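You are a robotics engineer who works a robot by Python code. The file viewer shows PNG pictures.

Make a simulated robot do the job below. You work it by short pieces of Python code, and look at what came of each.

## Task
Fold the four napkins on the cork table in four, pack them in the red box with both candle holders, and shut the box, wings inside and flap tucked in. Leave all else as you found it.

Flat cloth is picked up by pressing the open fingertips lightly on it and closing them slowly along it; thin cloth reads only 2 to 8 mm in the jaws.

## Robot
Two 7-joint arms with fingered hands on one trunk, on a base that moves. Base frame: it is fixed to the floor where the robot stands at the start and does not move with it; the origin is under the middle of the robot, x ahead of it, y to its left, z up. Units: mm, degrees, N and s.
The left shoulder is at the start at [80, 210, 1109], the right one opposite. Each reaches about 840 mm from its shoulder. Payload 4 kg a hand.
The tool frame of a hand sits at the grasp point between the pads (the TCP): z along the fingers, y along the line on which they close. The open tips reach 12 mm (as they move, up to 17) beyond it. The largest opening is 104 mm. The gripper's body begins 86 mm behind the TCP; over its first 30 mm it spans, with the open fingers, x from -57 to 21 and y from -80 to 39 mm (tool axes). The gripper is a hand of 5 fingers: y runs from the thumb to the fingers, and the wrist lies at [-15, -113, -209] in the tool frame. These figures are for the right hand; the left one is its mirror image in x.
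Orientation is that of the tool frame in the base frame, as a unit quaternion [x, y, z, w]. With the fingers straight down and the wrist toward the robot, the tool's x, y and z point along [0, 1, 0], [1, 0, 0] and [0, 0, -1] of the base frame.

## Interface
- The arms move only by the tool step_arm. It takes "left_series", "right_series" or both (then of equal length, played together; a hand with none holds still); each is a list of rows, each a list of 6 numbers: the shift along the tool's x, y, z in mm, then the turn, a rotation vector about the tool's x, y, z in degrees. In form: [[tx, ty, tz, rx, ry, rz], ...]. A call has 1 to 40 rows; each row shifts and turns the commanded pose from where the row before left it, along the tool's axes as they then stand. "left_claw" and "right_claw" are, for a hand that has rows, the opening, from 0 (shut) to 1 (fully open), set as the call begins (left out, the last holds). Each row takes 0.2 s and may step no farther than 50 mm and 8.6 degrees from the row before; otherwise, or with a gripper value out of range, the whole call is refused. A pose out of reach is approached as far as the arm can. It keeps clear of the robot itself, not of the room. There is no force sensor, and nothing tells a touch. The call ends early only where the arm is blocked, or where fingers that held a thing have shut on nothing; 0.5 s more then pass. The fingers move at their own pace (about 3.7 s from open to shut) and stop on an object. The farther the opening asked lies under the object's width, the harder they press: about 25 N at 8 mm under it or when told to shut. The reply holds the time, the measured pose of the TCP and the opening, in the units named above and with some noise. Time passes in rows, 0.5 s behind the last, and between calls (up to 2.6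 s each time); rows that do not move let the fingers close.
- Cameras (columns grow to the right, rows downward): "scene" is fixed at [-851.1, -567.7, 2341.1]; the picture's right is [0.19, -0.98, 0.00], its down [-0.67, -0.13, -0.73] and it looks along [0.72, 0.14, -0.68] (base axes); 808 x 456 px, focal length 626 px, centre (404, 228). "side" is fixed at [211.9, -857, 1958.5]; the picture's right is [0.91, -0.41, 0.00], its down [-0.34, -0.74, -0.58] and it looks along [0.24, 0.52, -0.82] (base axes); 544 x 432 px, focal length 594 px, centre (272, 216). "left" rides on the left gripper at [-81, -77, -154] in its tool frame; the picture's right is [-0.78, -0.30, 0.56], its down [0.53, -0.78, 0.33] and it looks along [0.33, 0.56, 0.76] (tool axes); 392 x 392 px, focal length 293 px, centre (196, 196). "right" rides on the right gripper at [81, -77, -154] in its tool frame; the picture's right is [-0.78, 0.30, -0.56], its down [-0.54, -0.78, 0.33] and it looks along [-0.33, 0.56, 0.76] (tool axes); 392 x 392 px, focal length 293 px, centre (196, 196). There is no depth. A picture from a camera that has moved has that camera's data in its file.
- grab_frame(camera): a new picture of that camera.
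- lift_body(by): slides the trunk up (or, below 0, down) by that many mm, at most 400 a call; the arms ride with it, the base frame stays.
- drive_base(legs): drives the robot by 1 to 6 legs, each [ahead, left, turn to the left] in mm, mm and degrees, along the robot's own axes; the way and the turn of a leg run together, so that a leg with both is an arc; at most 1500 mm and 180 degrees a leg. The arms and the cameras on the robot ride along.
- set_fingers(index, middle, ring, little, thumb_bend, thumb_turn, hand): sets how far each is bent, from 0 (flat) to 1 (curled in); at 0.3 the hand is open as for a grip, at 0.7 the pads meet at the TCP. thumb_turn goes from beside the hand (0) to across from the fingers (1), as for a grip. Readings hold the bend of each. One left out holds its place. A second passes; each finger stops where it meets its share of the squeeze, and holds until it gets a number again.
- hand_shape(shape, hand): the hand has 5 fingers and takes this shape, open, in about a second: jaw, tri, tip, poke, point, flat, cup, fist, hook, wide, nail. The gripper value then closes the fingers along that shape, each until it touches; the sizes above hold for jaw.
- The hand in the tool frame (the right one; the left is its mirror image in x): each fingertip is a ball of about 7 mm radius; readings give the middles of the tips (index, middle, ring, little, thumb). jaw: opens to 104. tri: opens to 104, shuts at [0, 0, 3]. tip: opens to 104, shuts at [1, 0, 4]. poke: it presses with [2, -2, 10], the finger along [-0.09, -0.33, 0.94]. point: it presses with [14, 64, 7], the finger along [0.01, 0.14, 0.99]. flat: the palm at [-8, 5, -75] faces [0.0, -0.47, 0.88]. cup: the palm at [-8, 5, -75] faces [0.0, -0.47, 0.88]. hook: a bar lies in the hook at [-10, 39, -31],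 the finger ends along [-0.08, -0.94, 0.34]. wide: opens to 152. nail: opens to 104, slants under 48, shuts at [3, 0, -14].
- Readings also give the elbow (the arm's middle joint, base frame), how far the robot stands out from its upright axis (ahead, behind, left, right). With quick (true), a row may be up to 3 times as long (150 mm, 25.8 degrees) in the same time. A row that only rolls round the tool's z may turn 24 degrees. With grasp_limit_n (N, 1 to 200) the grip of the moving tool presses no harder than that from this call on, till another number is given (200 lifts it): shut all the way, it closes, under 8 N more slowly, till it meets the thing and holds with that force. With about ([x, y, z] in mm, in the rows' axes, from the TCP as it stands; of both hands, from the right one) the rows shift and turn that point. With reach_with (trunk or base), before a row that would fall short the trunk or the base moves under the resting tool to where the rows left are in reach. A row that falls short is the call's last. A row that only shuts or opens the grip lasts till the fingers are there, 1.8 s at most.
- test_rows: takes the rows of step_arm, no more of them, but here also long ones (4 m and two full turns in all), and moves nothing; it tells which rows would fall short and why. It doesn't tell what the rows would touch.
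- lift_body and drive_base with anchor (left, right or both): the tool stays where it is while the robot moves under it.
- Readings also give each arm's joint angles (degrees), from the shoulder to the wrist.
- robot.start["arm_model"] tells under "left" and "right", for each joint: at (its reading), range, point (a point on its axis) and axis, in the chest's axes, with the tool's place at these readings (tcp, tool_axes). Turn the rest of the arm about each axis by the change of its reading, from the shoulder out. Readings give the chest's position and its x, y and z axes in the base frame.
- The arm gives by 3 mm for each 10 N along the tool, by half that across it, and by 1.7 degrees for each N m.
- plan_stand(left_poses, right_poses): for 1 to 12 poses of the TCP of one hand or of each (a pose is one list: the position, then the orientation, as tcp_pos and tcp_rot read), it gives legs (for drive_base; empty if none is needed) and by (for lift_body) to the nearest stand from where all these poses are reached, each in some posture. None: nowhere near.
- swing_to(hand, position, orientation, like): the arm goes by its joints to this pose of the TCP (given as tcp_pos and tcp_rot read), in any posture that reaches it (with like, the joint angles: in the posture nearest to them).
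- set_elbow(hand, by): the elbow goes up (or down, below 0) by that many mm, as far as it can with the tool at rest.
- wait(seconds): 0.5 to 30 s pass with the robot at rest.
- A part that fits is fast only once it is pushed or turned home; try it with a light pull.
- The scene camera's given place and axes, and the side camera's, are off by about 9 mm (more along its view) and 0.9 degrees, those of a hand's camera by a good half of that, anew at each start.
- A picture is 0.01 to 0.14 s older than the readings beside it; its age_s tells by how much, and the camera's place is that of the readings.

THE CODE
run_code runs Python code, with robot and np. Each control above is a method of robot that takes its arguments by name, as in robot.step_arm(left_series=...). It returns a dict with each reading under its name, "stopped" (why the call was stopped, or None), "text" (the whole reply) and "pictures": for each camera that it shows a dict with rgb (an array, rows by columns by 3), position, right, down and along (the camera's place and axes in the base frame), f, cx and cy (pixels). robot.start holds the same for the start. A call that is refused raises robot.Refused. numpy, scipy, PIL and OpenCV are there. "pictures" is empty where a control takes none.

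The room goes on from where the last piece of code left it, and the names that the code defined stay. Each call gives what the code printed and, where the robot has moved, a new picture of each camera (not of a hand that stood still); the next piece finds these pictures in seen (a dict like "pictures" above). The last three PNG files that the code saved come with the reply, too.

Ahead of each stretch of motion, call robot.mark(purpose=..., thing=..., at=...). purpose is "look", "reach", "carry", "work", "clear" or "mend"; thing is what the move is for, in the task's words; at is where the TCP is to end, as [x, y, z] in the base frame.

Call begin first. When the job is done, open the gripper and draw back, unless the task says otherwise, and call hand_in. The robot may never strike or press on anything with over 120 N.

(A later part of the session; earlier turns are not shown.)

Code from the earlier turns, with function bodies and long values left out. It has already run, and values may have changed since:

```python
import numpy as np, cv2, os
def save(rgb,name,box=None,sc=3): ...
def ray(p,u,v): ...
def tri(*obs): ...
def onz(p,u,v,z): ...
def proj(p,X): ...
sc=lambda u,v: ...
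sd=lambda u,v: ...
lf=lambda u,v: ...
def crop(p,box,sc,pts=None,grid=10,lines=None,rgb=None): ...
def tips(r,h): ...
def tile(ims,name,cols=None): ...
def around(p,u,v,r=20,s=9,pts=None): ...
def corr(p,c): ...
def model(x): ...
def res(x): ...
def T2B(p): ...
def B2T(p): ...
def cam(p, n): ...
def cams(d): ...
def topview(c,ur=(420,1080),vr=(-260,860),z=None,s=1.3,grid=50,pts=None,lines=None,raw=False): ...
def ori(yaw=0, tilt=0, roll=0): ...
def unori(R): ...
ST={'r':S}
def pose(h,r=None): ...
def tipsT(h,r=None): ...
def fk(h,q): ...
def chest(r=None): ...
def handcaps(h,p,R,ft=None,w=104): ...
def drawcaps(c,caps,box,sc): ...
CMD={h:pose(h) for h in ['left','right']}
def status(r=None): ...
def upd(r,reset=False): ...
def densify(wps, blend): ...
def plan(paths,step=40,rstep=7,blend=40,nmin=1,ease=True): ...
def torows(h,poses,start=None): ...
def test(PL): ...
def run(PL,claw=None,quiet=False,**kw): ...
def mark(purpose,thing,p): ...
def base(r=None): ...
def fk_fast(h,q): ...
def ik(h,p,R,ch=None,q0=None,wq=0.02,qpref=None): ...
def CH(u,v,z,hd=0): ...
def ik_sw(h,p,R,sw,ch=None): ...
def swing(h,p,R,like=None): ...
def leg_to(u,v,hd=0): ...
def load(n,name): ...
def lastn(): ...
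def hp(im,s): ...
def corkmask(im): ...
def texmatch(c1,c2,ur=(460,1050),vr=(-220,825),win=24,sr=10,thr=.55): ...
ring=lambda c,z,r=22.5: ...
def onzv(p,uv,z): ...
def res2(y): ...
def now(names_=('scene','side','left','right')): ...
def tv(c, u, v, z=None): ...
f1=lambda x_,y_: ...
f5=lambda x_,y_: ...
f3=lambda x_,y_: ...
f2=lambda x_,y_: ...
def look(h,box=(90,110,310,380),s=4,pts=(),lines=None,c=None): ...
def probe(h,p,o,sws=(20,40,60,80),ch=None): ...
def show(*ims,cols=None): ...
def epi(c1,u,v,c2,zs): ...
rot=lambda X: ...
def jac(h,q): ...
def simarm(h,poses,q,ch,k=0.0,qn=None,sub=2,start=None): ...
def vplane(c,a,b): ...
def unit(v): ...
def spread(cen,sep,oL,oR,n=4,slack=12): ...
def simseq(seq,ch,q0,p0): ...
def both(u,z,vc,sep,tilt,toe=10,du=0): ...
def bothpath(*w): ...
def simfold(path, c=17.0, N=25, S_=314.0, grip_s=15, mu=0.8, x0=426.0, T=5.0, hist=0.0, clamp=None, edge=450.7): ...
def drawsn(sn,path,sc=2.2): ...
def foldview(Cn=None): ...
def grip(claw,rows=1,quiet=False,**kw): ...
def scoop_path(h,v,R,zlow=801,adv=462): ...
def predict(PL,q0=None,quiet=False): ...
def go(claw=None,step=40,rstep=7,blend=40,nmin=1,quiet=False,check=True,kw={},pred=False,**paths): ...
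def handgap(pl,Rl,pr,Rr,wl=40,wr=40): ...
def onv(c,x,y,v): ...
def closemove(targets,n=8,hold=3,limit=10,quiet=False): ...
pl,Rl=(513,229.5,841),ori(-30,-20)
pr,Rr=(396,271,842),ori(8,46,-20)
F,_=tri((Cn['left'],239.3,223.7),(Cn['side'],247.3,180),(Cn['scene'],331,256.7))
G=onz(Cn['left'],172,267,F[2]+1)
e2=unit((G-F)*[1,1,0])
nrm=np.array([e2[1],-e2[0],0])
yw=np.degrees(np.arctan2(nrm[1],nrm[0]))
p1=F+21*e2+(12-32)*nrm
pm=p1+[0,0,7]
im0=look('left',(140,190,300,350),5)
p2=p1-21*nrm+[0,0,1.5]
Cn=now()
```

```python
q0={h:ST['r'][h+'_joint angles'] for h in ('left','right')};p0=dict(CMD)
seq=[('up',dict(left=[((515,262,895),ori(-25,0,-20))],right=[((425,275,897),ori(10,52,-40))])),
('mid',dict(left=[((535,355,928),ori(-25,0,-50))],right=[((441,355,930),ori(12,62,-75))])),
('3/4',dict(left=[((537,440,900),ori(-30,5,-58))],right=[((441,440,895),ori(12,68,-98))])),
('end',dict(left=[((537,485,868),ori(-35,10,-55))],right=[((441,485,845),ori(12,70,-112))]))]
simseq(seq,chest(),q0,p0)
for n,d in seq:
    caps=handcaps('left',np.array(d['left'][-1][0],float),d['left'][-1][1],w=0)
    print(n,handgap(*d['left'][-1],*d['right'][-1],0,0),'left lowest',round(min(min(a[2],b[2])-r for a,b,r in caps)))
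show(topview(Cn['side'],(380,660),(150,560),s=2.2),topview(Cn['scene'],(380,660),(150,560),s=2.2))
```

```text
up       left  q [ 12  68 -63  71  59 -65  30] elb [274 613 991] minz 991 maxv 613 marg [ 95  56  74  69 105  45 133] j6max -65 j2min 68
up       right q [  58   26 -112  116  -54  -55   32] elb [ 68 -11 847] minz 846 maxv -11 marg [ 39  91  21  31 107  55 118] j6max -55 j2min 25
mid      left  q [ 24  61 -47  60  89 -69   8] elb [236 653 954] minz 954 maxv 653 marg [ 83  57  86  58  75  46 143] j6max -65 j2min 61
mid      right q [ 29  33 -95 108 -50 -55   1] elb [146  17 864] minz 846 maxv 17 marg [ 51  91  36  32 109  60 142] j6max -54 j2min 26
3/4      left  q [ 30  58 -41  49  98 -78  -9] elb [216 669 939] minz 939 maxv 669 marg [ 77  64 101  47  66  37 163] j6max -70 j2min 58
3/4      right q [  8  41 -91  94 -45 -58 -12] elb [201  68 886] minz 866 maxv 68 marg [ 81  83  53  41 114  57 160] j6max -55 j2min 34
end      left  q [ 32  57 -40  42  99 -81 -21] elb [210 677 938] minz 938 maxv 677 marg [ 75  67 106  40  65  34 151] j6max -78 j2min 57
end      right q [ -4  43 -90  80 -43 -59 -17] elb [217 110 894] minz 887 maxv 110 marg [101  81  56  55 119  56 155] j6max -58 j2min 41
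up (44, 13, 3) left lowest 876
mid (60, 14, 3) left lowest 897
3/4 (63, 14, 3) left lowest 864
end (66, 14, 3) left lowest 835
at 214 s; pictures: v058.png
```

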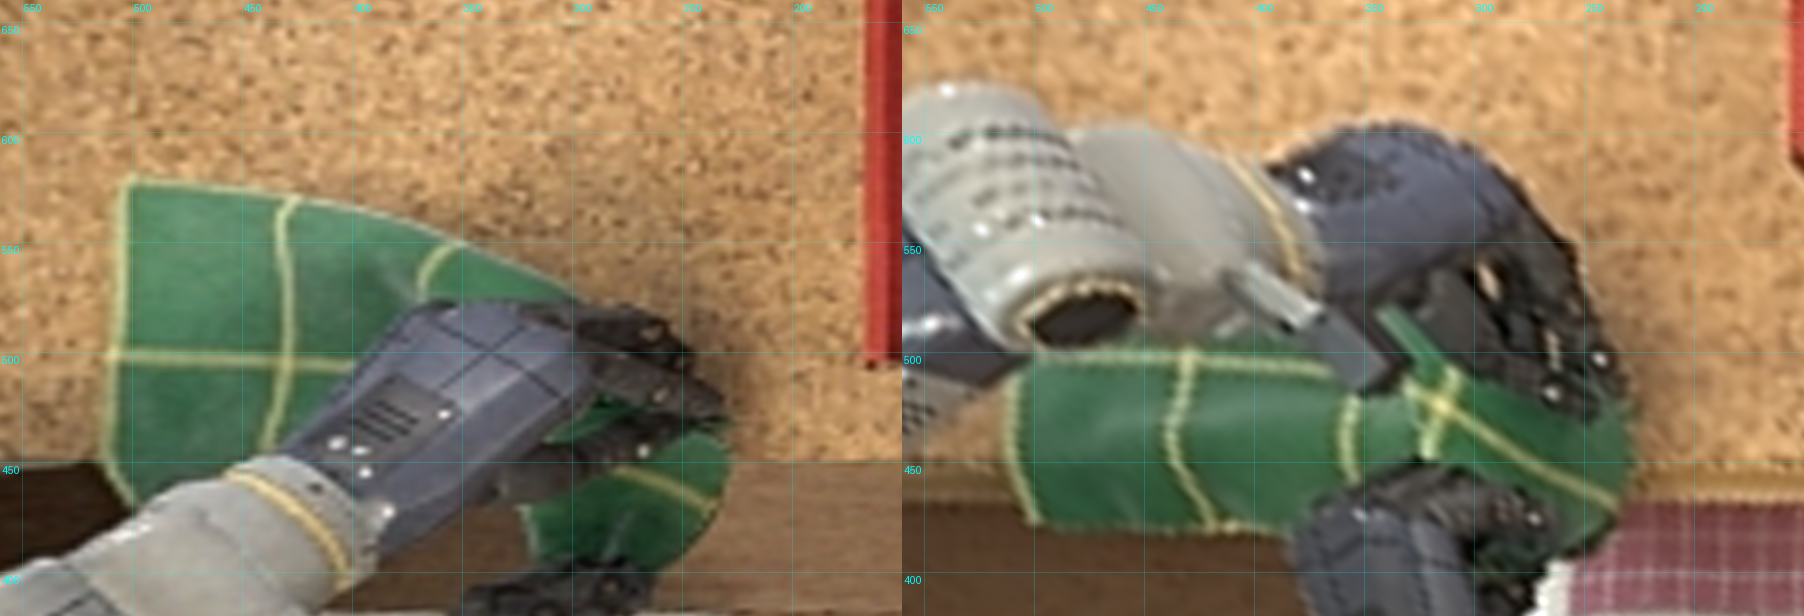

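```python
mark('work','green napkin',(538,355,925))
go(left=[((500,234,858),ori(-24,0,-3)),((566,227,868),ori(-12,0,-12)),((556,275,912),ori(-18,0,-30)),((540,355,925),ori(-25,0,-50))],
   right=[((412,250,860),ori(8,46,-18)),((472,226,868),ori(8,48,-20)),((460,275,913),ori(10,55,-45)),((444,355,927),ori(12,62,-75))],step=16,blend=20,pred=True)
Cn=now()
show(crop(Cn['side'],(200,60,320,180),7),crop(Cn['scene'],(240,180,350,290),7.6),look('left',(100,130,392,392),3.2,c=Cn['left']),look('right',(0,130,292,392),3.2,c=Cn['right']),cols=2)
```

```text
pred left q [ 23  61 -45  58  88 -70   7] elb [239. 647. 952.] counter gap 166 table/box gap 171 margins [ 84  52  73  56  76  44 127] max j6 -62 min j2 61
 pred right q [  27   42 -100  107  -48  -61    9] elb [182.   5. 893.] counter gap 803 table/box gap 196 margins [ 37  82  21  30 108  54 115] max j6 -48 min j2 27
t=218.8 stopped=None base [-72. 319.] hd 0.3 chest z 1113
  left [540.7 354.1 925.5] [-24.9  -0.  -50. ] w 0.0 err [ 0.7 -0.9  0.5] elb [237. 645. 951.] q [ 23  60 -44  59  86 -71   7]
  right [443.7 355.8 927.5] [ 11.6  62.3 -75. ] w 0.0 err [-0.3  0.8  0.5] elb [180.   6. 889.] q [ 27  41 -99 108 -48 -61   8]
at 219 s; pictures: scene, right, left, side, v059.png
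```

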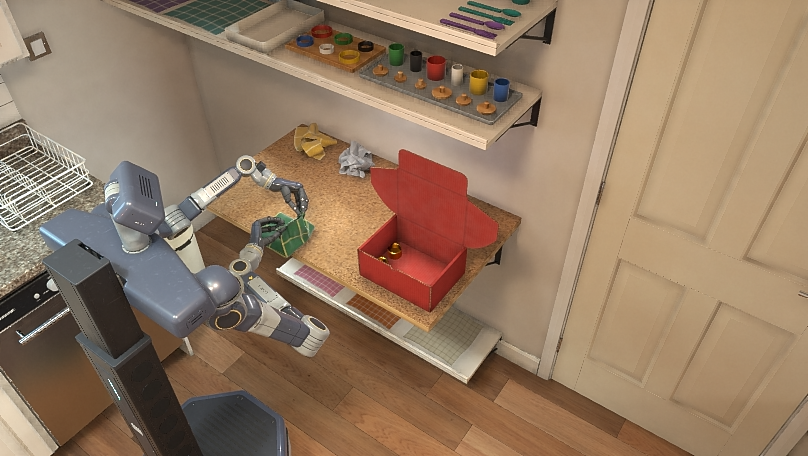

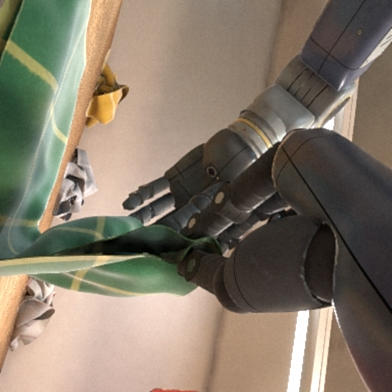

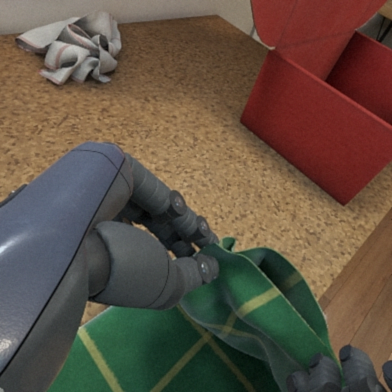

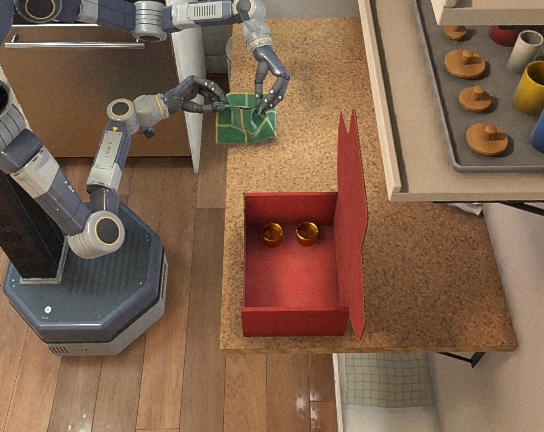

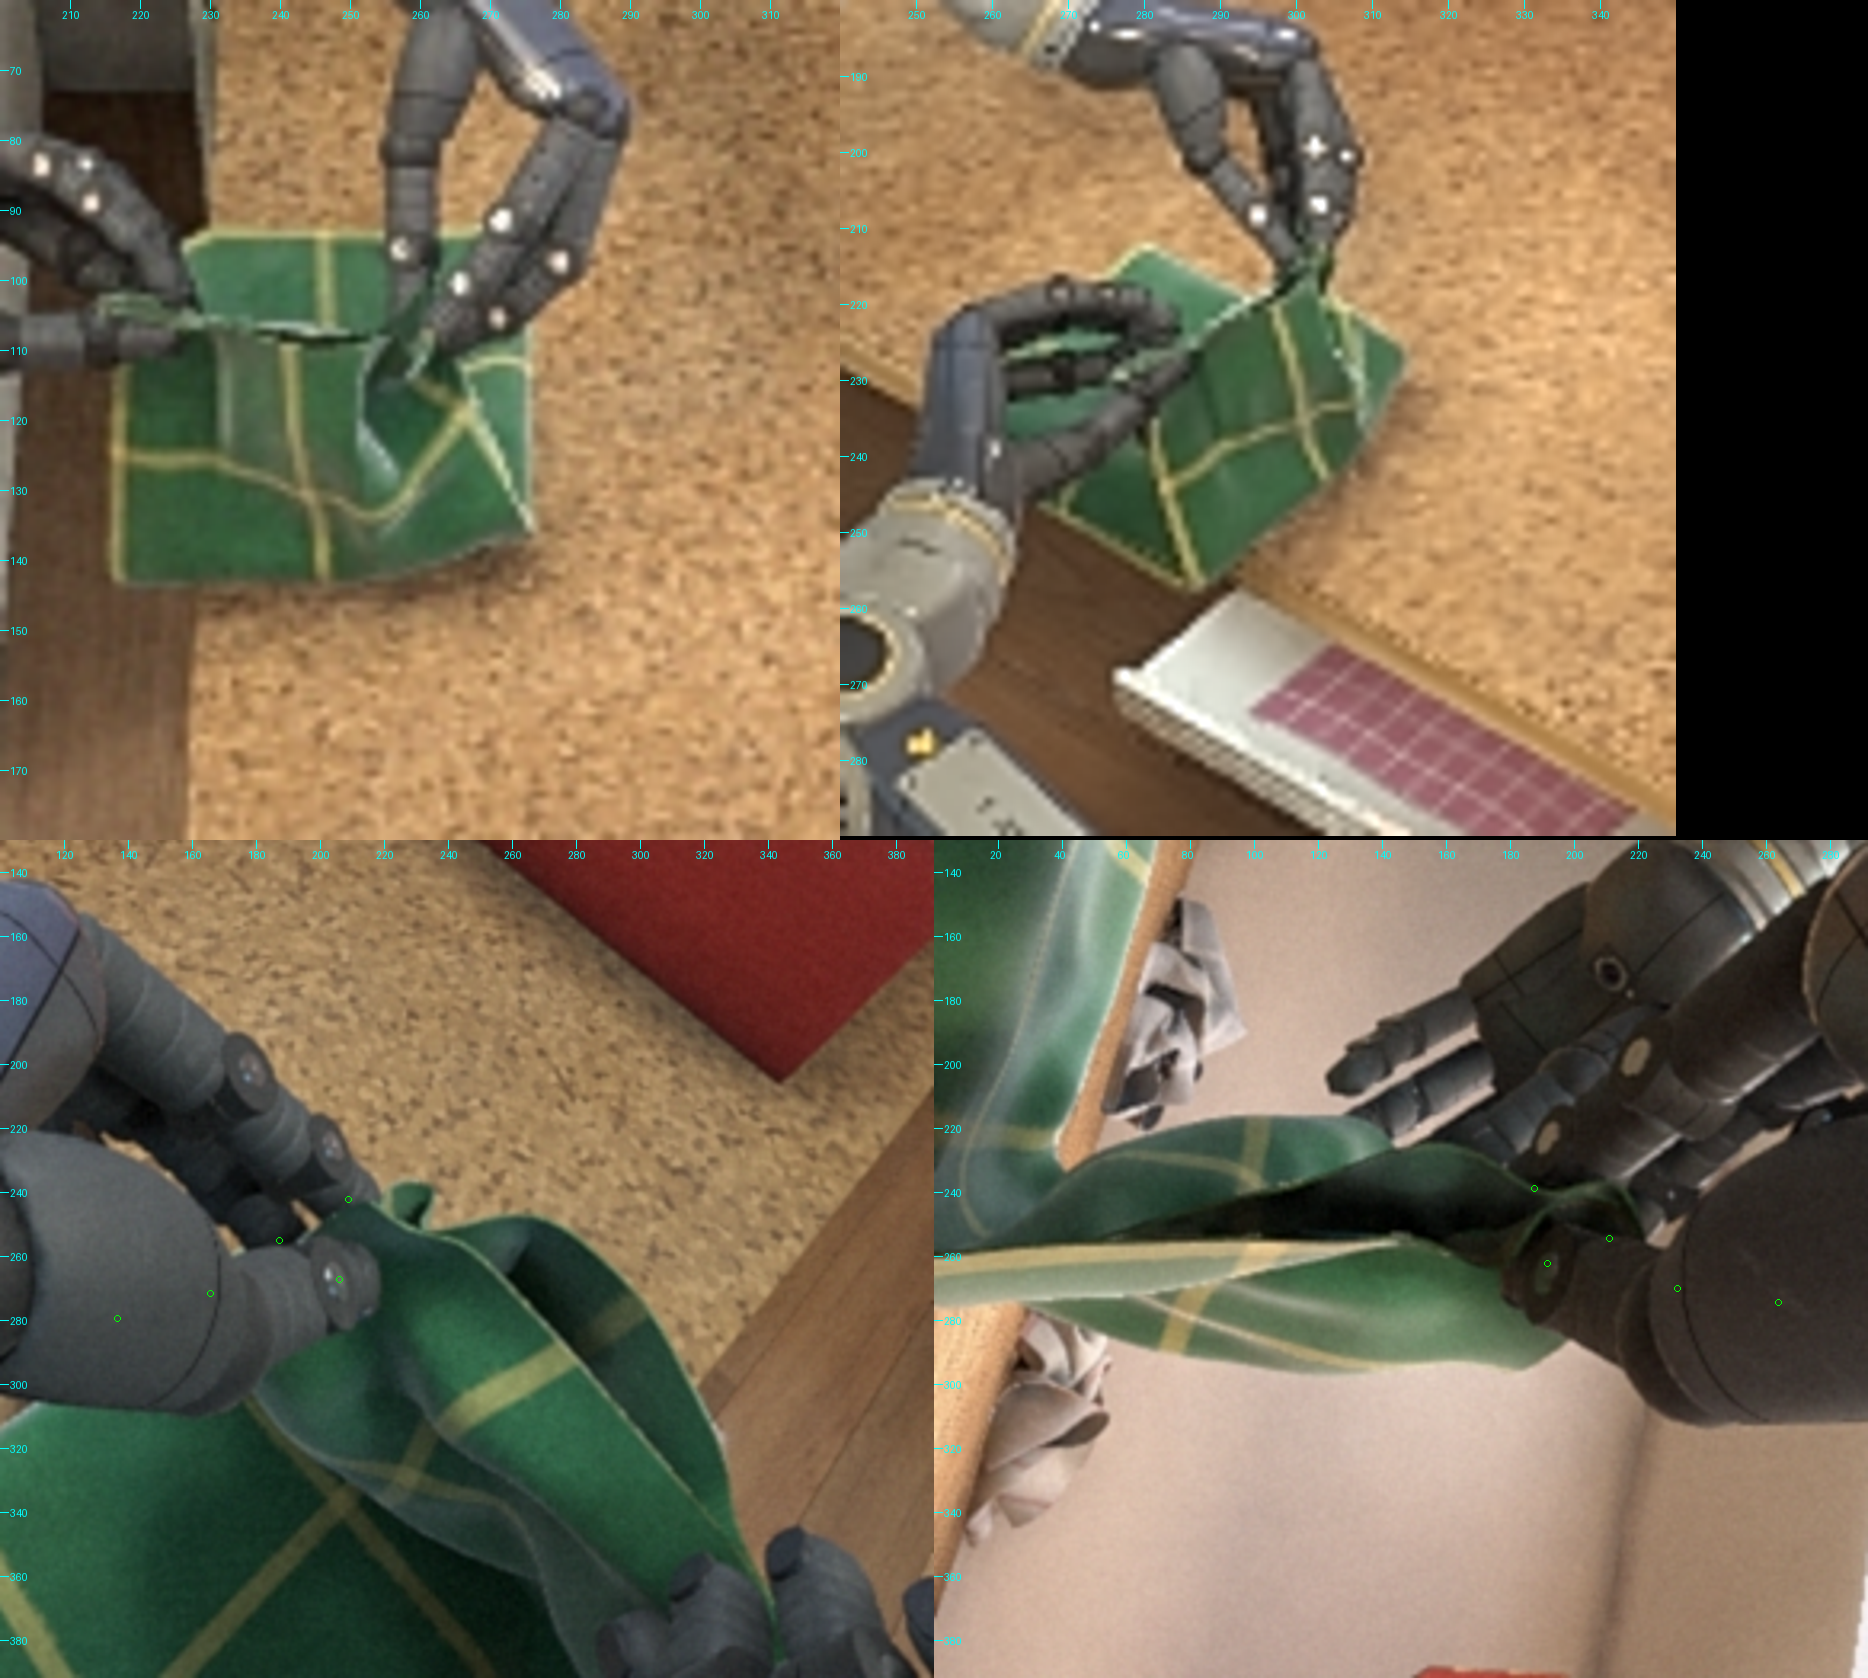

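```python
mark('work','green napkin',(540,478,860))
go(left=[((541,435,902),ori(-32,5,-55)),((542,476,862),ori(-40,12,-50))],
   right=[((443,435,897),ori(12,68,-98)),((441,482,846),ori(12,70,-115))],step=[16,12],blend=30,pred=True)
Cn=now()
show(crop(Cn['side'],(200,50,310,160),7.5),crop(Cn['scene'],(230,180,330,280),8.3),look('left',(100,130,392,392),3.2,c=Cn['left']),look('right',(0,130,292,392),3.2,c=Cn['right']),cols=2)
show(topview(Cn['side'],(380,640),(300,560),s=3.3),topview(Cn['scene'],(380,640),(300,560),s=3.3))
```

```text
pred left q [ 29  58 -38  40  96 -81 -26] elb [220. 668. 941.] counter gap 144 table/box gap 177 margins [ 78  64 104  38  68  34 146] max j6 -71 min j2 58
 pred right q [ -4  49 -97  81 -38 -63 -15] elb [240. 112. 918.] counter gap 696 table/box gap 138 margins [ 81  75  48  40 116  52 157] max j6 -61 min j2 42
t=221.8 stopped=None base [-72. 319.] hd 0.3 chest z 1113
  left [543.1 476.  861.6] [-39.9  12.  -50.3] w 0.0 err [ 1.1  0.  -0.4] elb [219. 665. 941.] q [ 29  58 -37  40  96 -82 -26]
  right [440.7 483.5 846.4] [-168.4 -109.7  -65.2] w 0.0 err [-0.3  1.5  0.4] elb [238. 112. 916.] q [ -4  49 -96  81 -38 -64 -16]
at 222 s; pictures: scene, right, left, side, v060.png, v061.png
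```

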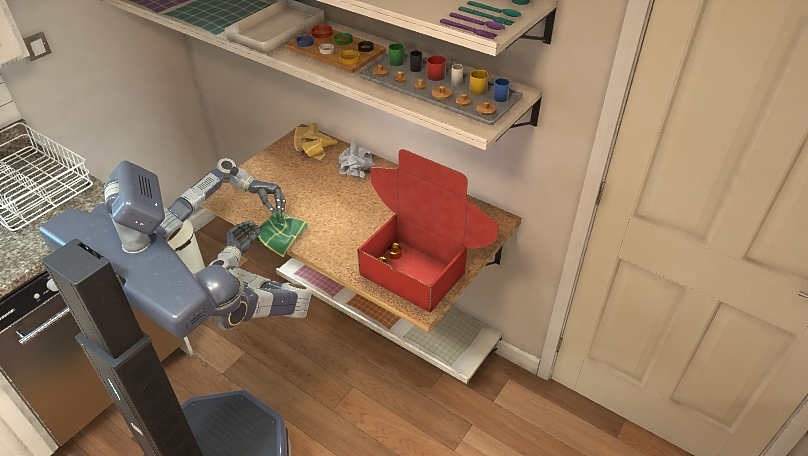

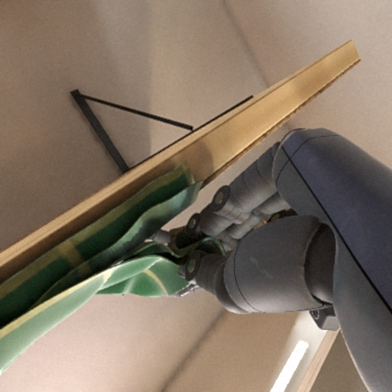

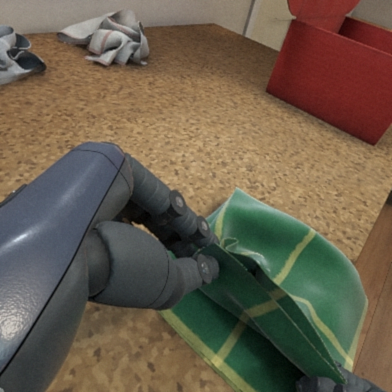

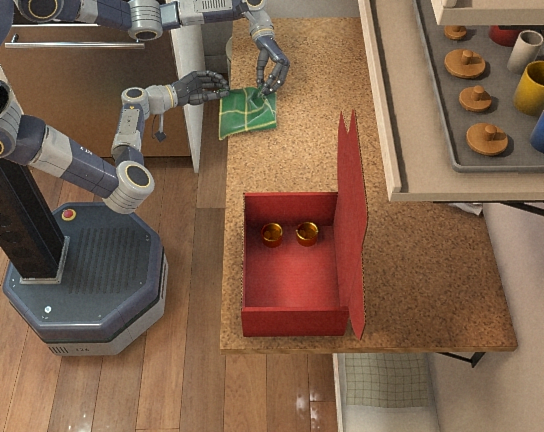

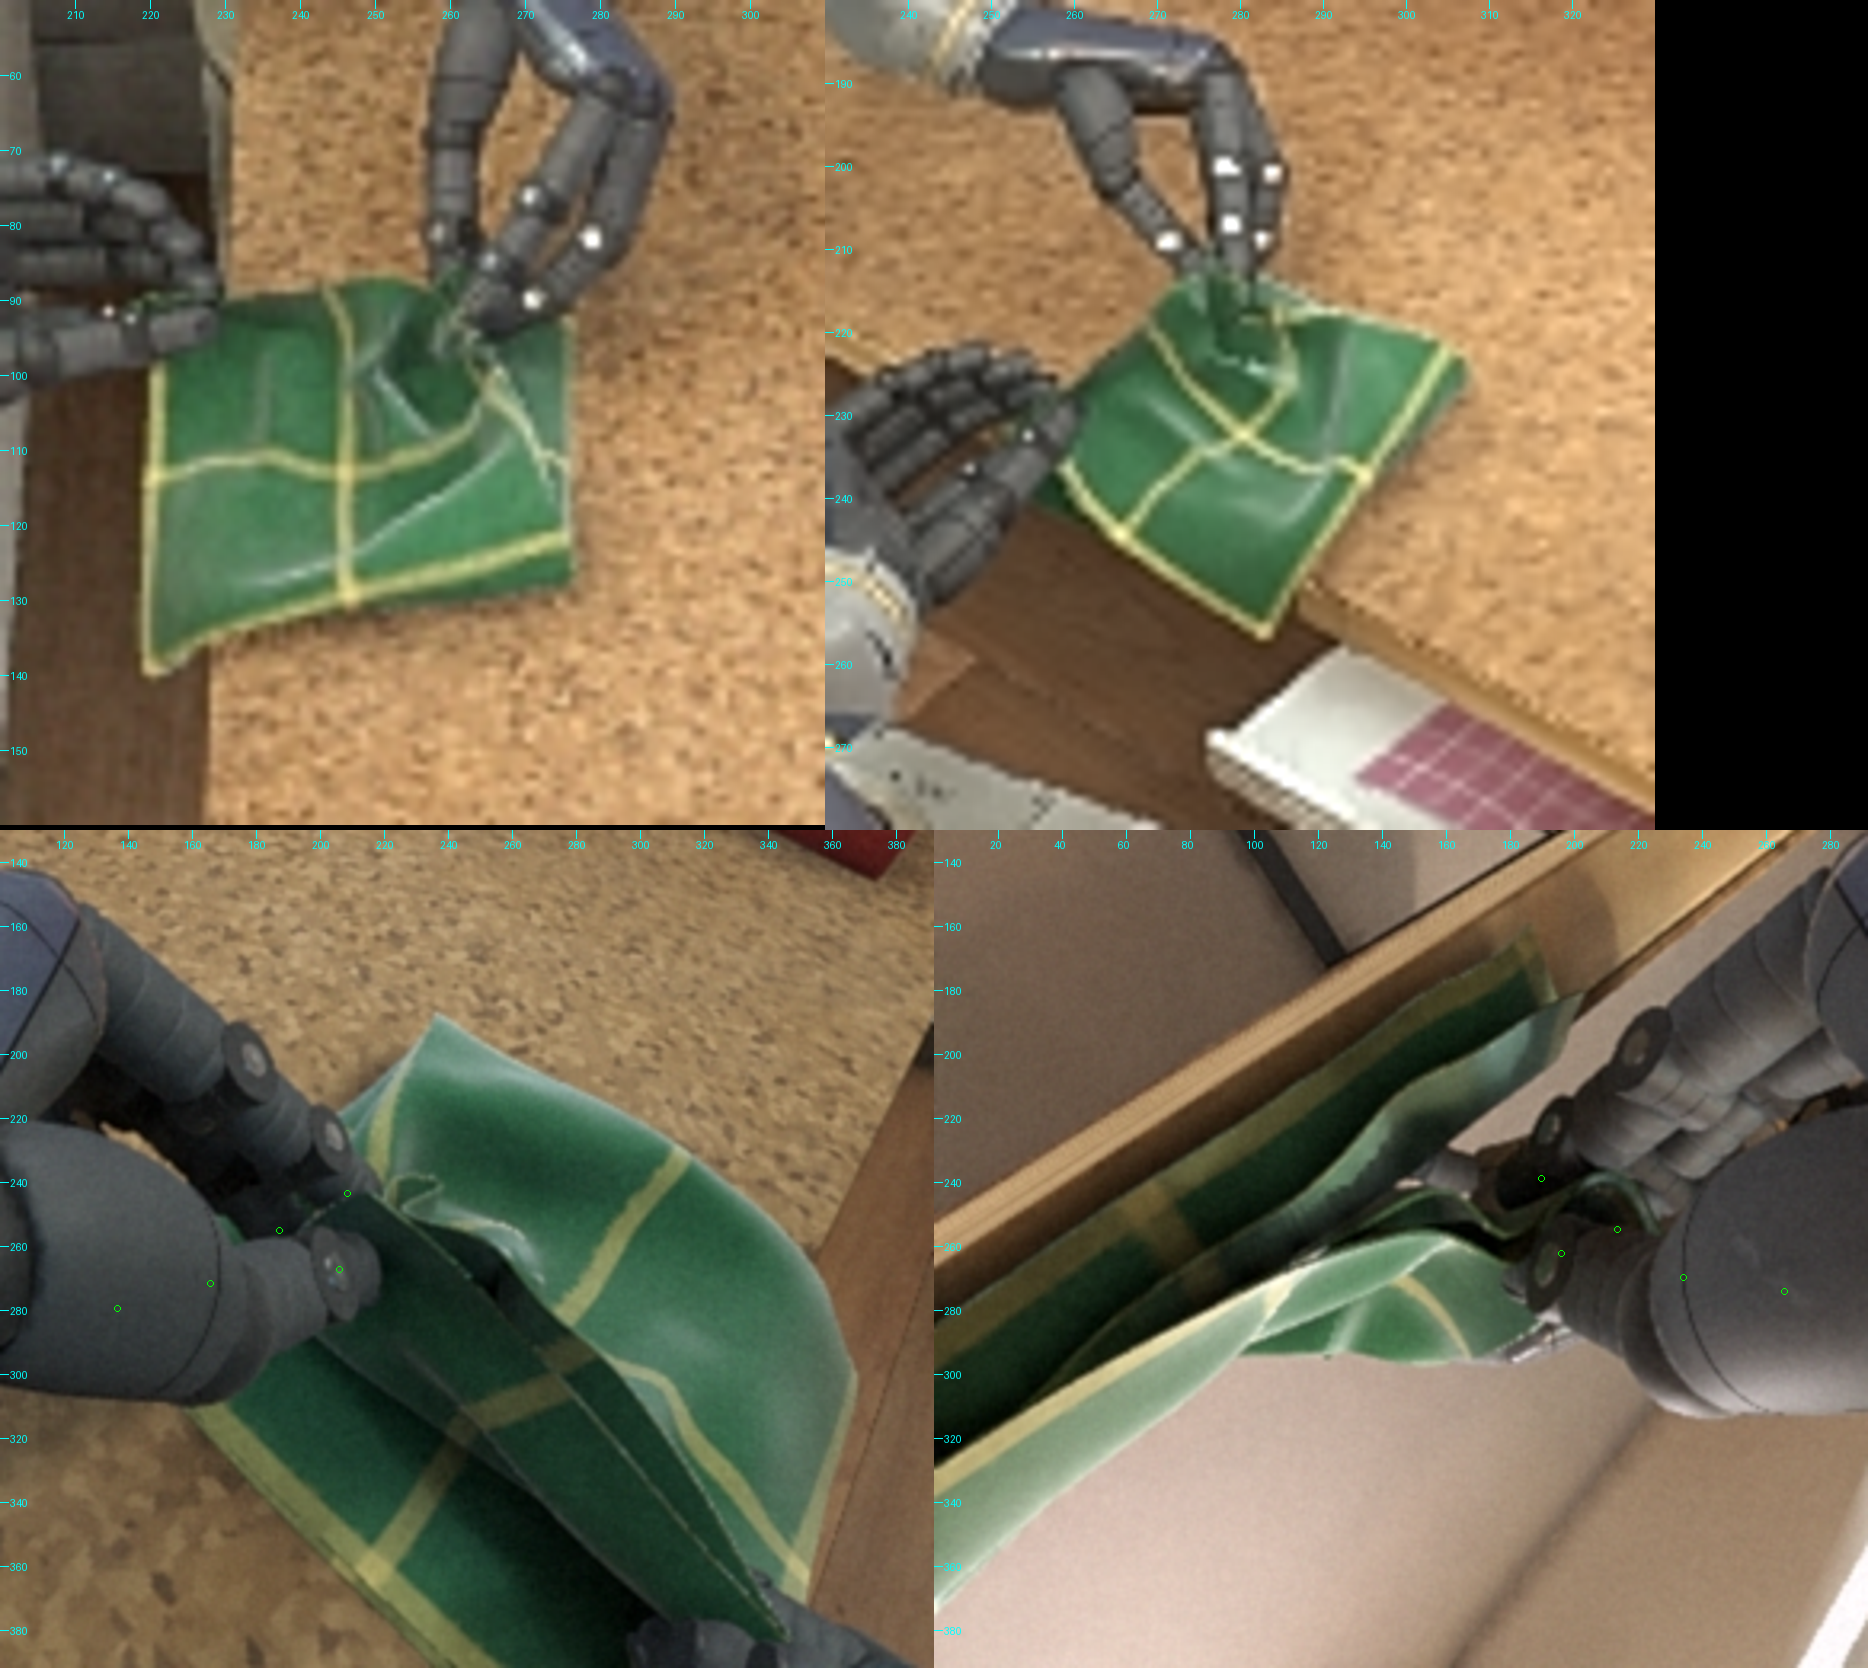

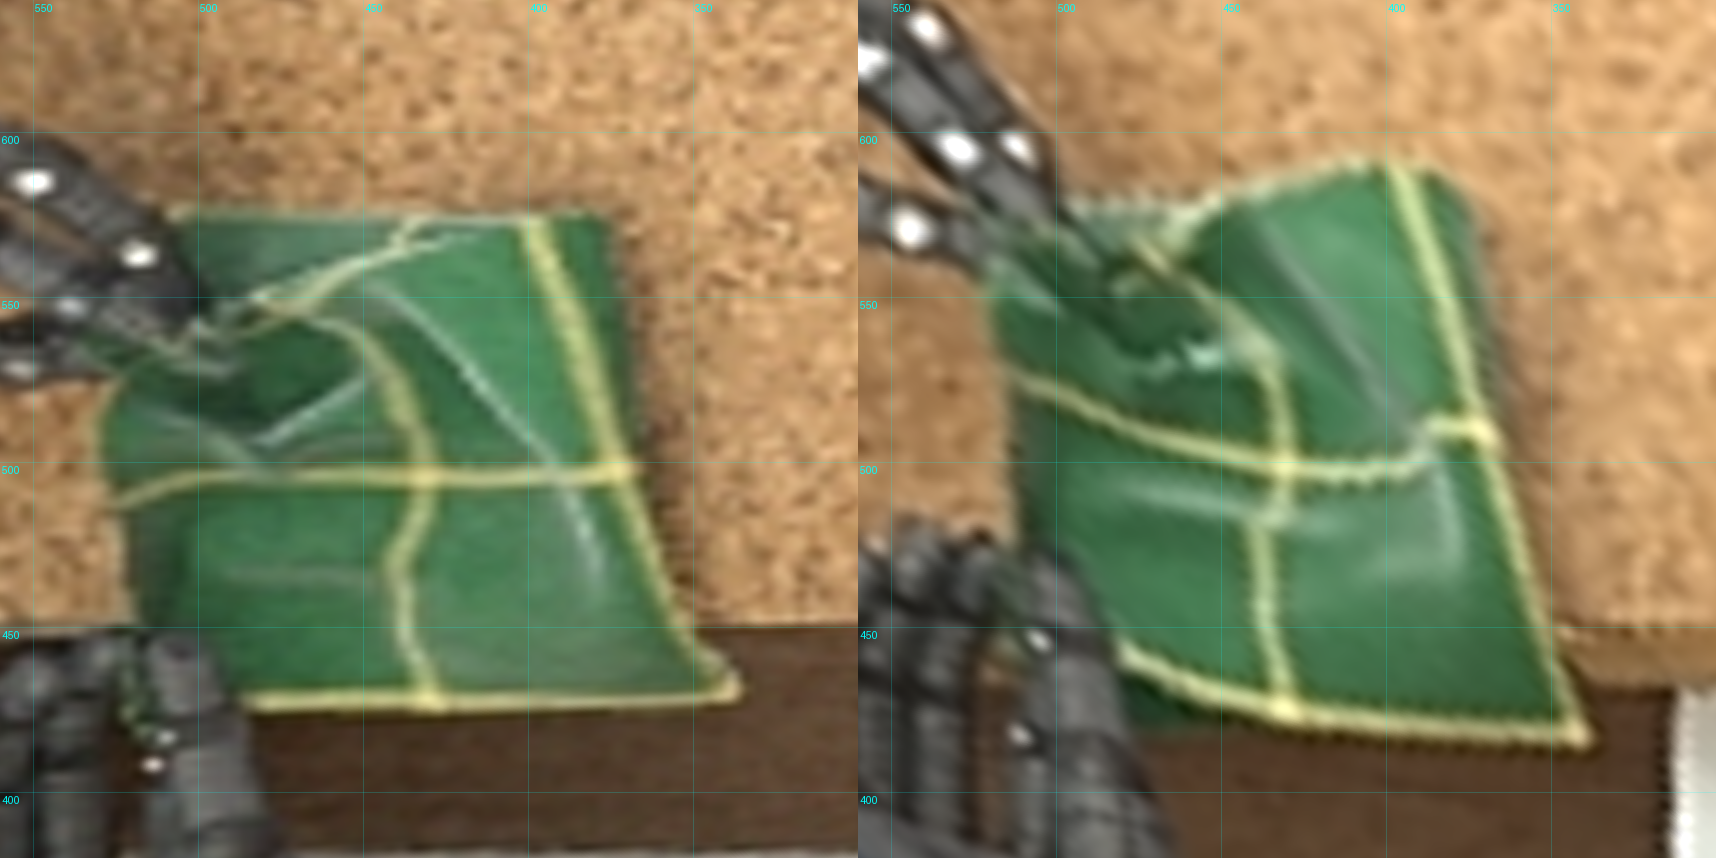

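```python
mark('clear','green napkin',(520,560,950))
go(left=[((546,468,860),ori(-40,12,-50))],step=8,quiet=True)
p,R=CMD['left']
go(left=[(p+R.apply([0,0,-3]),R),(p+R.apply([0,0,-28]),R),((520,560,950),ori(-35,15,-30))],claw=dict(left=.4),step=[0.9,12,35],blend=10)
Cn=now()
show(crop(Cn['side'],(200,50,310,160),7.5),crop(Cn['scene'],(230,180,330,280),8.3),look('left',(100,130,392,392),3.2,c=Cn['left']),look('right',(0,130,292,392),3.2,c=Cn['right']),cols=2)
show(topview(Cn['side'],(380,640),(300,560),s=3.3),topview(Cn['scene'],(380,640),(300,560),s=3.3))
```

```text
t=226.4 stopped=None base [-72. 319.] hd 0.3 chest z 1113
  left [520.8 559.7 950. ] [-35.2  15.2 -30. ] w 41.2 err [ 0.8 -0.3  0. ] elb [175. 727. 953.] q [ 46  61 -41  68  88 -81 -17]
  right [440.5 483.3 845.8] [-168.4 -109.7  -65.1] w 0.0 err [-0.5  1.3 -0.2] elb [237. 112. 916.] q [ -4  49 -96  81 -38 -64 -16]
at 226 s; pictures: scene, left, side, v062.png, v063.png
```

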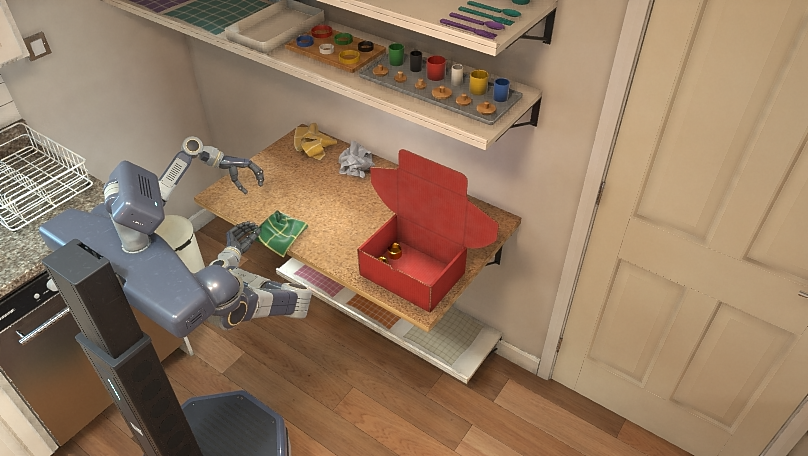

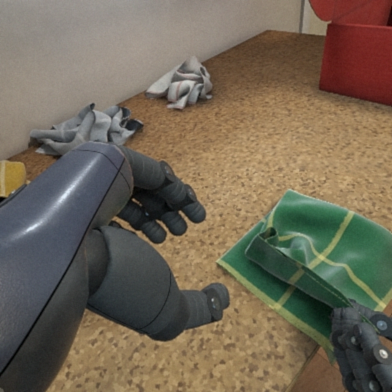

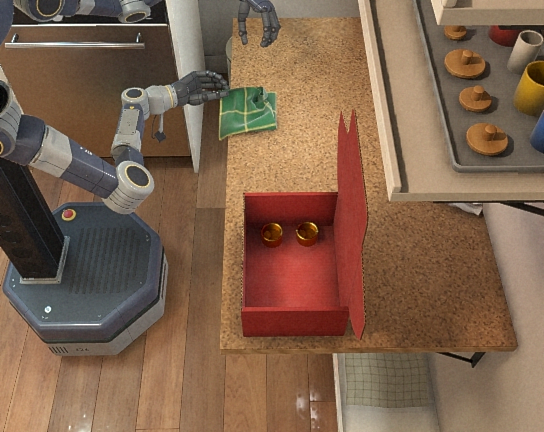

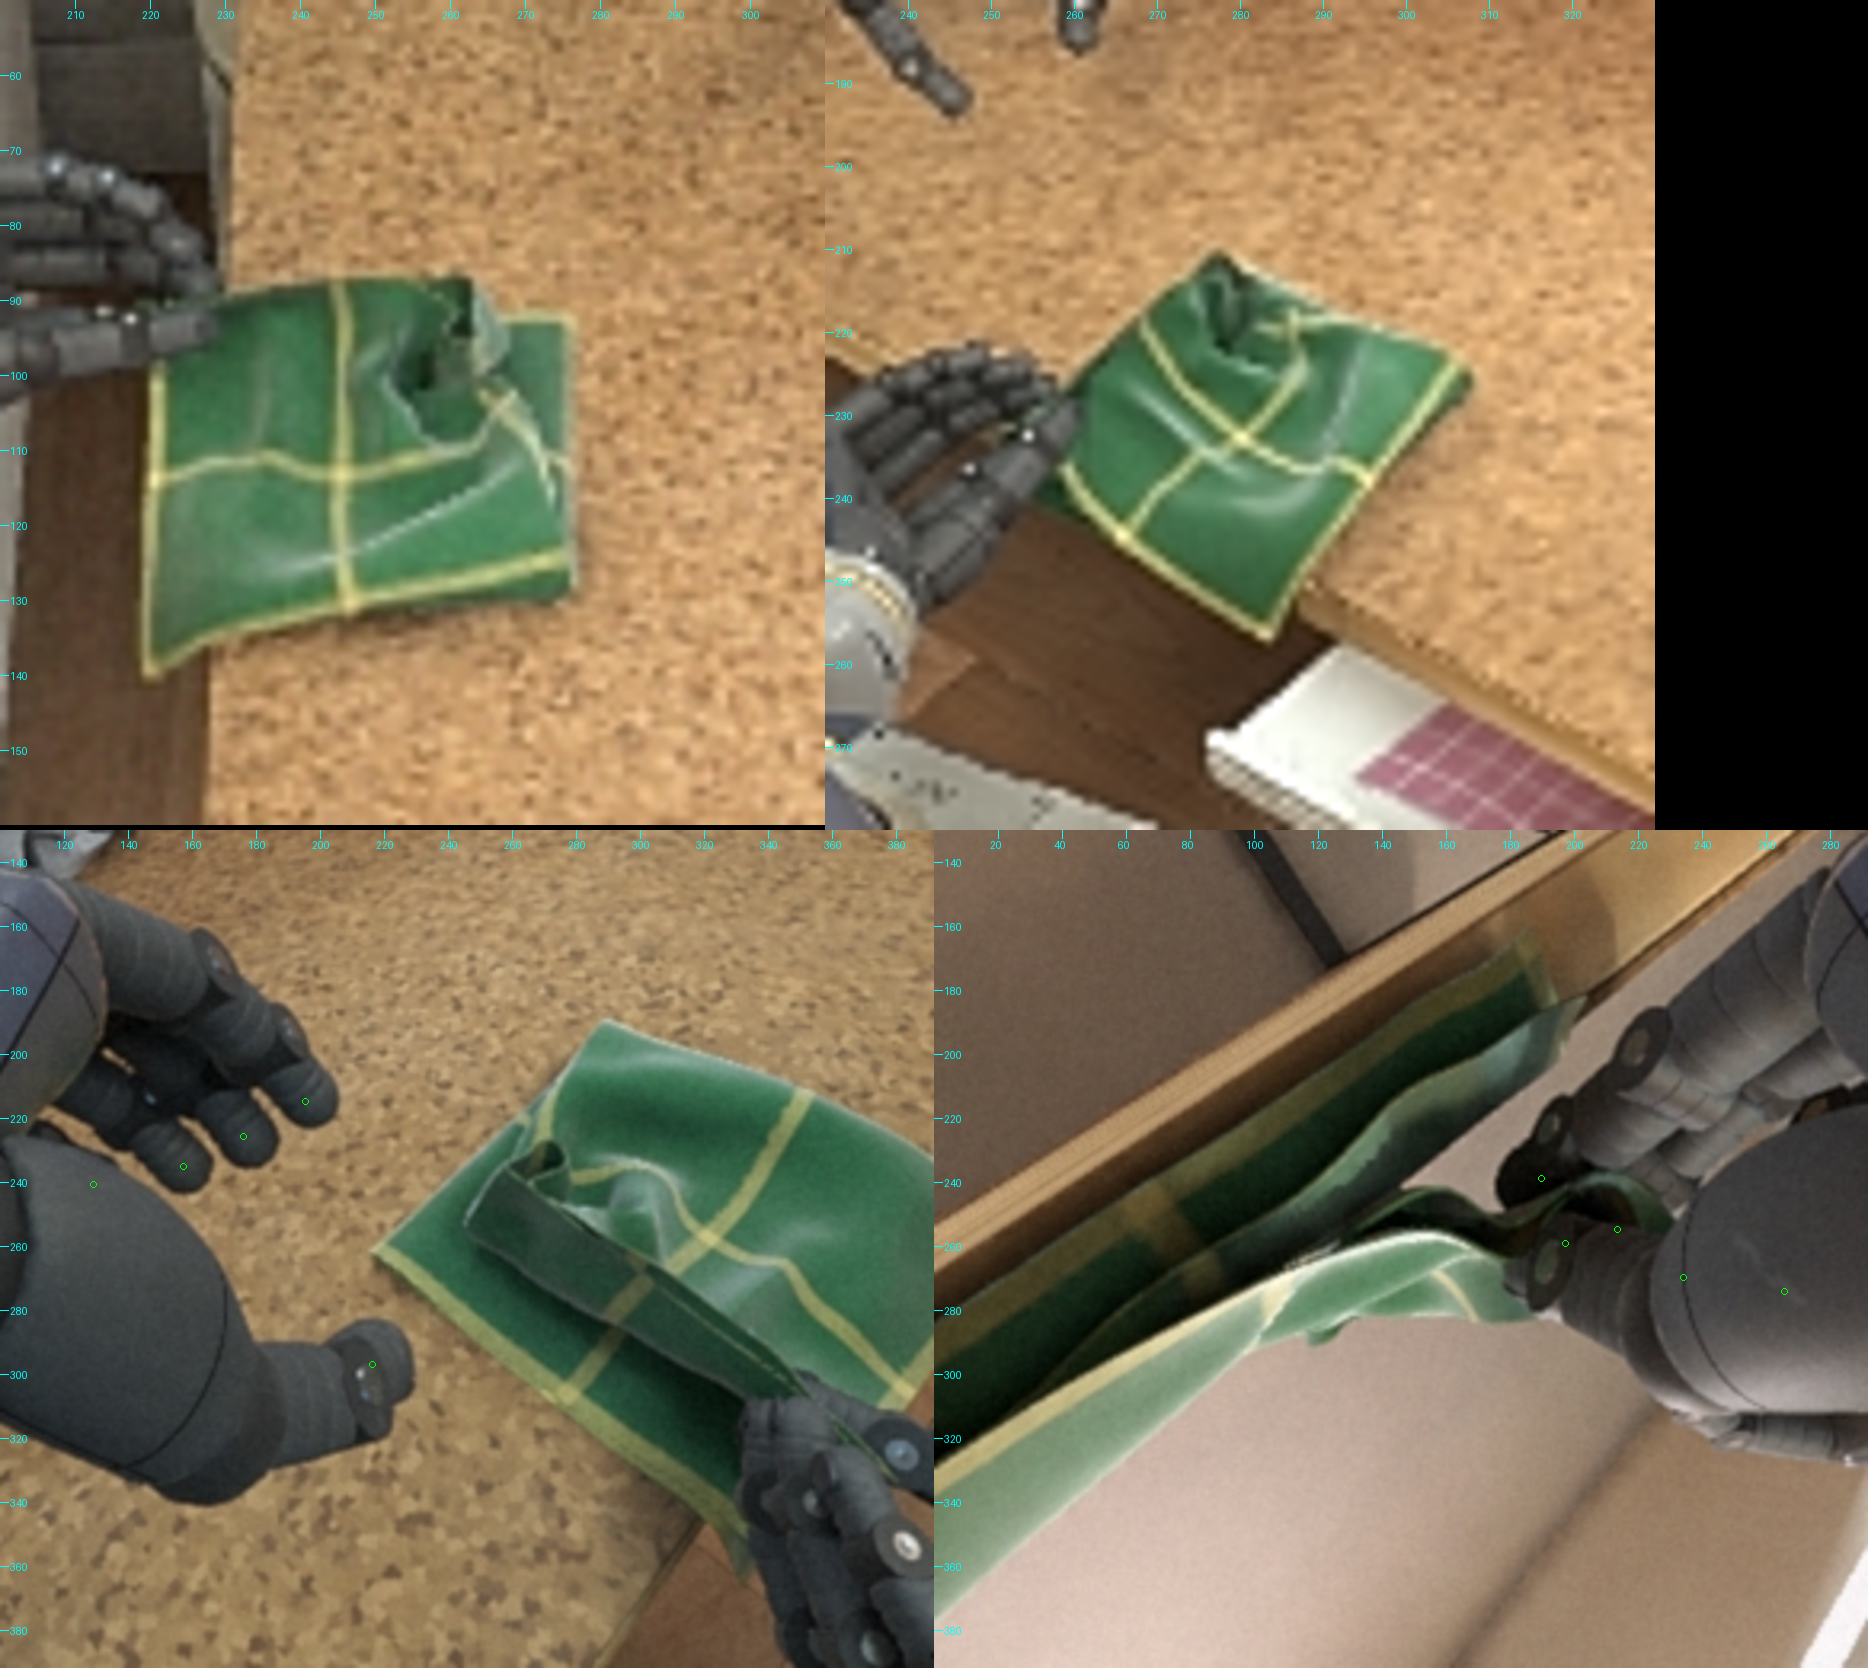

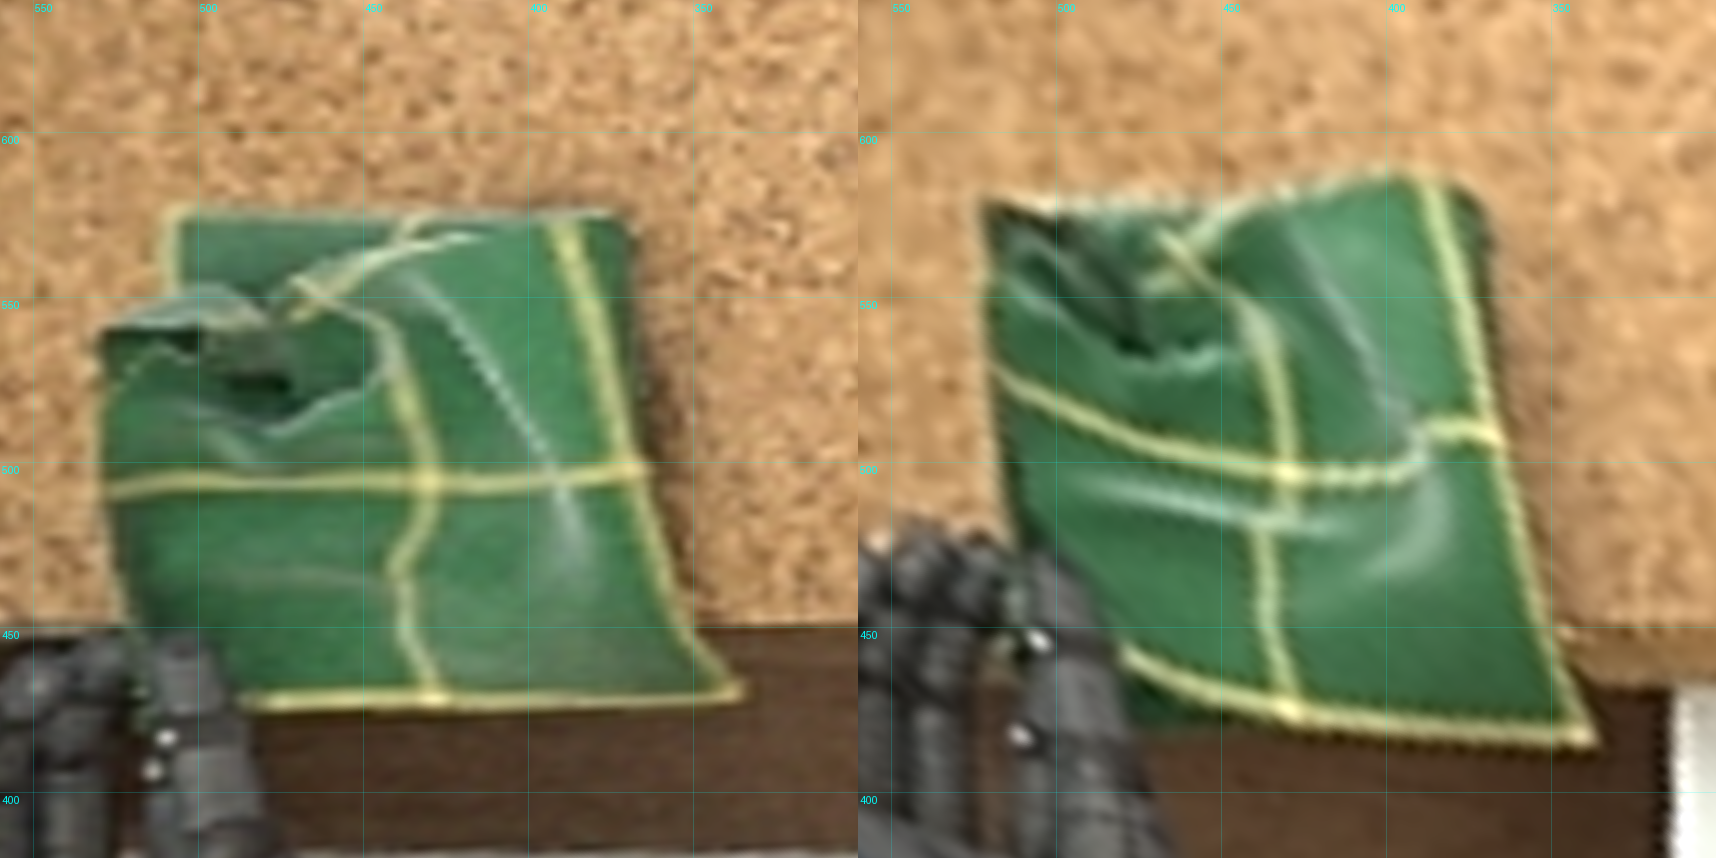

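```python
def stack(name,n=6):
    cs=[now([name])[name] for _ in range(n)];c=dict(cs[0]);c['rgb']=np.mean([x['rgb'].astype(float) for x in cs],0).round().astype(np.uint8);return c
def bright(c,g=0.65):
    c=dict(c);c['rgb']=((c['rgb']/255.)**g*255).astype(np.uint8);return c
Cs={n:bright(stack(n)) for n in ('left','side','scene')}
show(crop(Cs['left'],(225,195,325,295),10,grid=10),crop(Cs['side'],(243,80,283,120),24,grid=5),crop(Cs['scene'],(265,203,300,238),26,grid=5),cols=2)
```

```text
at 226 s; pictures: v064.png
```

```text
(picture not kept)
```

```python
L,S_,Sc=Cs['left'],Cs['side'],Cs['scene']
print('ridge top',tri((L,258.5,235),(S_,262.8,86.8),(Sc,277.3,210.3)))
print('apex',tri((L,271,227),(S_,262.8,94.8)),tri((L,277,234),(S_,259.5,94.5)))
print('kink',tri((L,265,240.5),(S_,260.6,91.2)))
print('ridge foot',tri((L,245,253),(S_,267.5,95)))
print('pit',tri((S_,256.5,101),(Sc,277.7,221.3)))
print('cross',tri((S_,266.5,104),(Sc,286.3,218.8)))
print('edge mid',tri((L,299,264),(S_,245,87),(Sc,268,218.5)))
print('center',tri((L,321,257),(S_,245.5,113.5),(Sc,280.2,232.6)))
print('base FL',tri((L,216.5,261.5),(S_,276.5,92.3)))
print('M',tri((S_,275.5,124.5),(Sc,306,223)))
print('bump',tri((L,298,234.5),(S_,262,109.5),(Sc,286.3,225)))
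```

```text
ridge top (array([540. , 474.5, 871. ]), [0.4, 0.6, 0.3])
apex (array([540.4, 453. , 863.3]), [0.1, 0.1]) (array([531.4, 455.7, 861.7]), [0.4, 0.4])
kink (array([535. , 469.3, 860.9]), [0.4, 0.4])
ridge foot (array([552.8, 480.9, 835.9]), [0.0, 0.0])
pit (array([523.6, 463.2, 834.1]), [1.9, 1.9])
cross (array([549.9, 446.9, 836.7]), [0.5, 0.5])
edge mid (array([493.4, 475.8, 867.8]), [0.4, 1.5, 1.6])
center (array([494.3, 426. , 823.5]), [0.2, 0.6, 0.6])
base FL (array([576.5, 503.8, 823.1]), [0.9, 0.9])
M (array([572.6, 372.9, 837.5]), [1.1, 1.1])
bump (array([530.3, 425.7, 835.1]), [5.7, 7.8, 2.8])
at 226 s; pictures: none, as the robot has not moved
```

```python
def attip(h,i,X,R):
    t=np.array(ST['r'][h+'_fingertips'][i]);return (np.array(X,float)-R.apply(t),R)
Ra=ori(-82,0,0)
Lp=[attip('left',1,(505,462,905),ori(-70,3,-8)),attip('left',1,(502,459,853),Ra)]
print([handgap(*a,*CMD['right'],41,0) for a in Lp])
mark('mend','green napkin',(566,535,845))
go(left=Lp,step=[35,14],blend=30,pred=True)
im0=look('left',(100,150,330,380),3.8)
Lp=[attip('left',1,(545,465,853),Ra),attip('left',1,(568,484,850),Ra),attip('left',1,(577,508,841),Ra)]
Rp=[((440,483,845),ori(12,70,-120)),((439,486,840),ori(12,70,-138)),((438,487,835),ori(12,70,-155))]
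print([handgap(*a,*b,41,0) for a,b in zip(Lp,Rp)])
go(left=Lp,right=Rp,step=10,blend=20,pred=True)
Cn=now()
show(crop(Cn['side'],(200,50,310,160),7.5),crop(Cn['scene'],(230,180,330,280),8.3),im0,look('left',(100,150,330,380),3.8,c=Cn['left']),cols=2)
```

```text
[(34, 14, 5), (25, 14, 3)]
 pred left q [ 34  63 -55  66  83 -89 -60] elb [219. 699. 967.] counter gap 88 table/box gap 202 margins [ 62  57  92  64  76  24 112] max j6 -82 min j2 61
t=229.0 stopped=None base [-72. 319.] hd 0.3 chest z 1113
  left [487.2 485.7 856.6] [-82.1   0.1  -0.2] w 41.2 err [ 0.8 -0.3 -0.2] elb [218. 694. 967.] q [ 34  63 -54  66  82 -90 -60]
  right [440.3 483.3 845.8] [-168.4 -109.7  -65.1] w 0.0 err [-0.7  1.3 -0.2] elb [237. 112. 916.] q [ -4  49 -96  81 -38 -64 -16]
[(68, 14, 3), (89, 1, 1), (100, 1, 1)]
 pred left q [ 24  74 -51  33  85 -89 -80] elb [ 263.  668. 1015.] counter gap 124 table/box gap 194 margins [74 50 93 31 79 26 92] max j6 -88 min j2 64
 pred right q [ -12   56 -101   77  -21  -74  -51] elb [259. 150. 947.] counter gap 659 table/box gap 119 margins [ 95  68  46  66 126  41 121] max j6 -63 min j2 49
t=232.3 stopped=None base [-72. 319.] hd 0.3 chest z 1114
  left [562.7 534.3 845. ] [-82.   -0.    0.1] w 41.2 err [ 1.3 -0.6  0.2] elb [ 261.  665. 1014.] q [ 24  73 -50  33  84 -89 -80]
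  right [437.5 487.5 835.2] [-167.9 -110.1  -25.1] w 0.0 err [-0.5  0.5  0.2] elb [259. 150. 949.] q [ -13   56 -101   77  -20  -75  -51]
at 232 s; pictures: scene, right, left, side, v065.png
```

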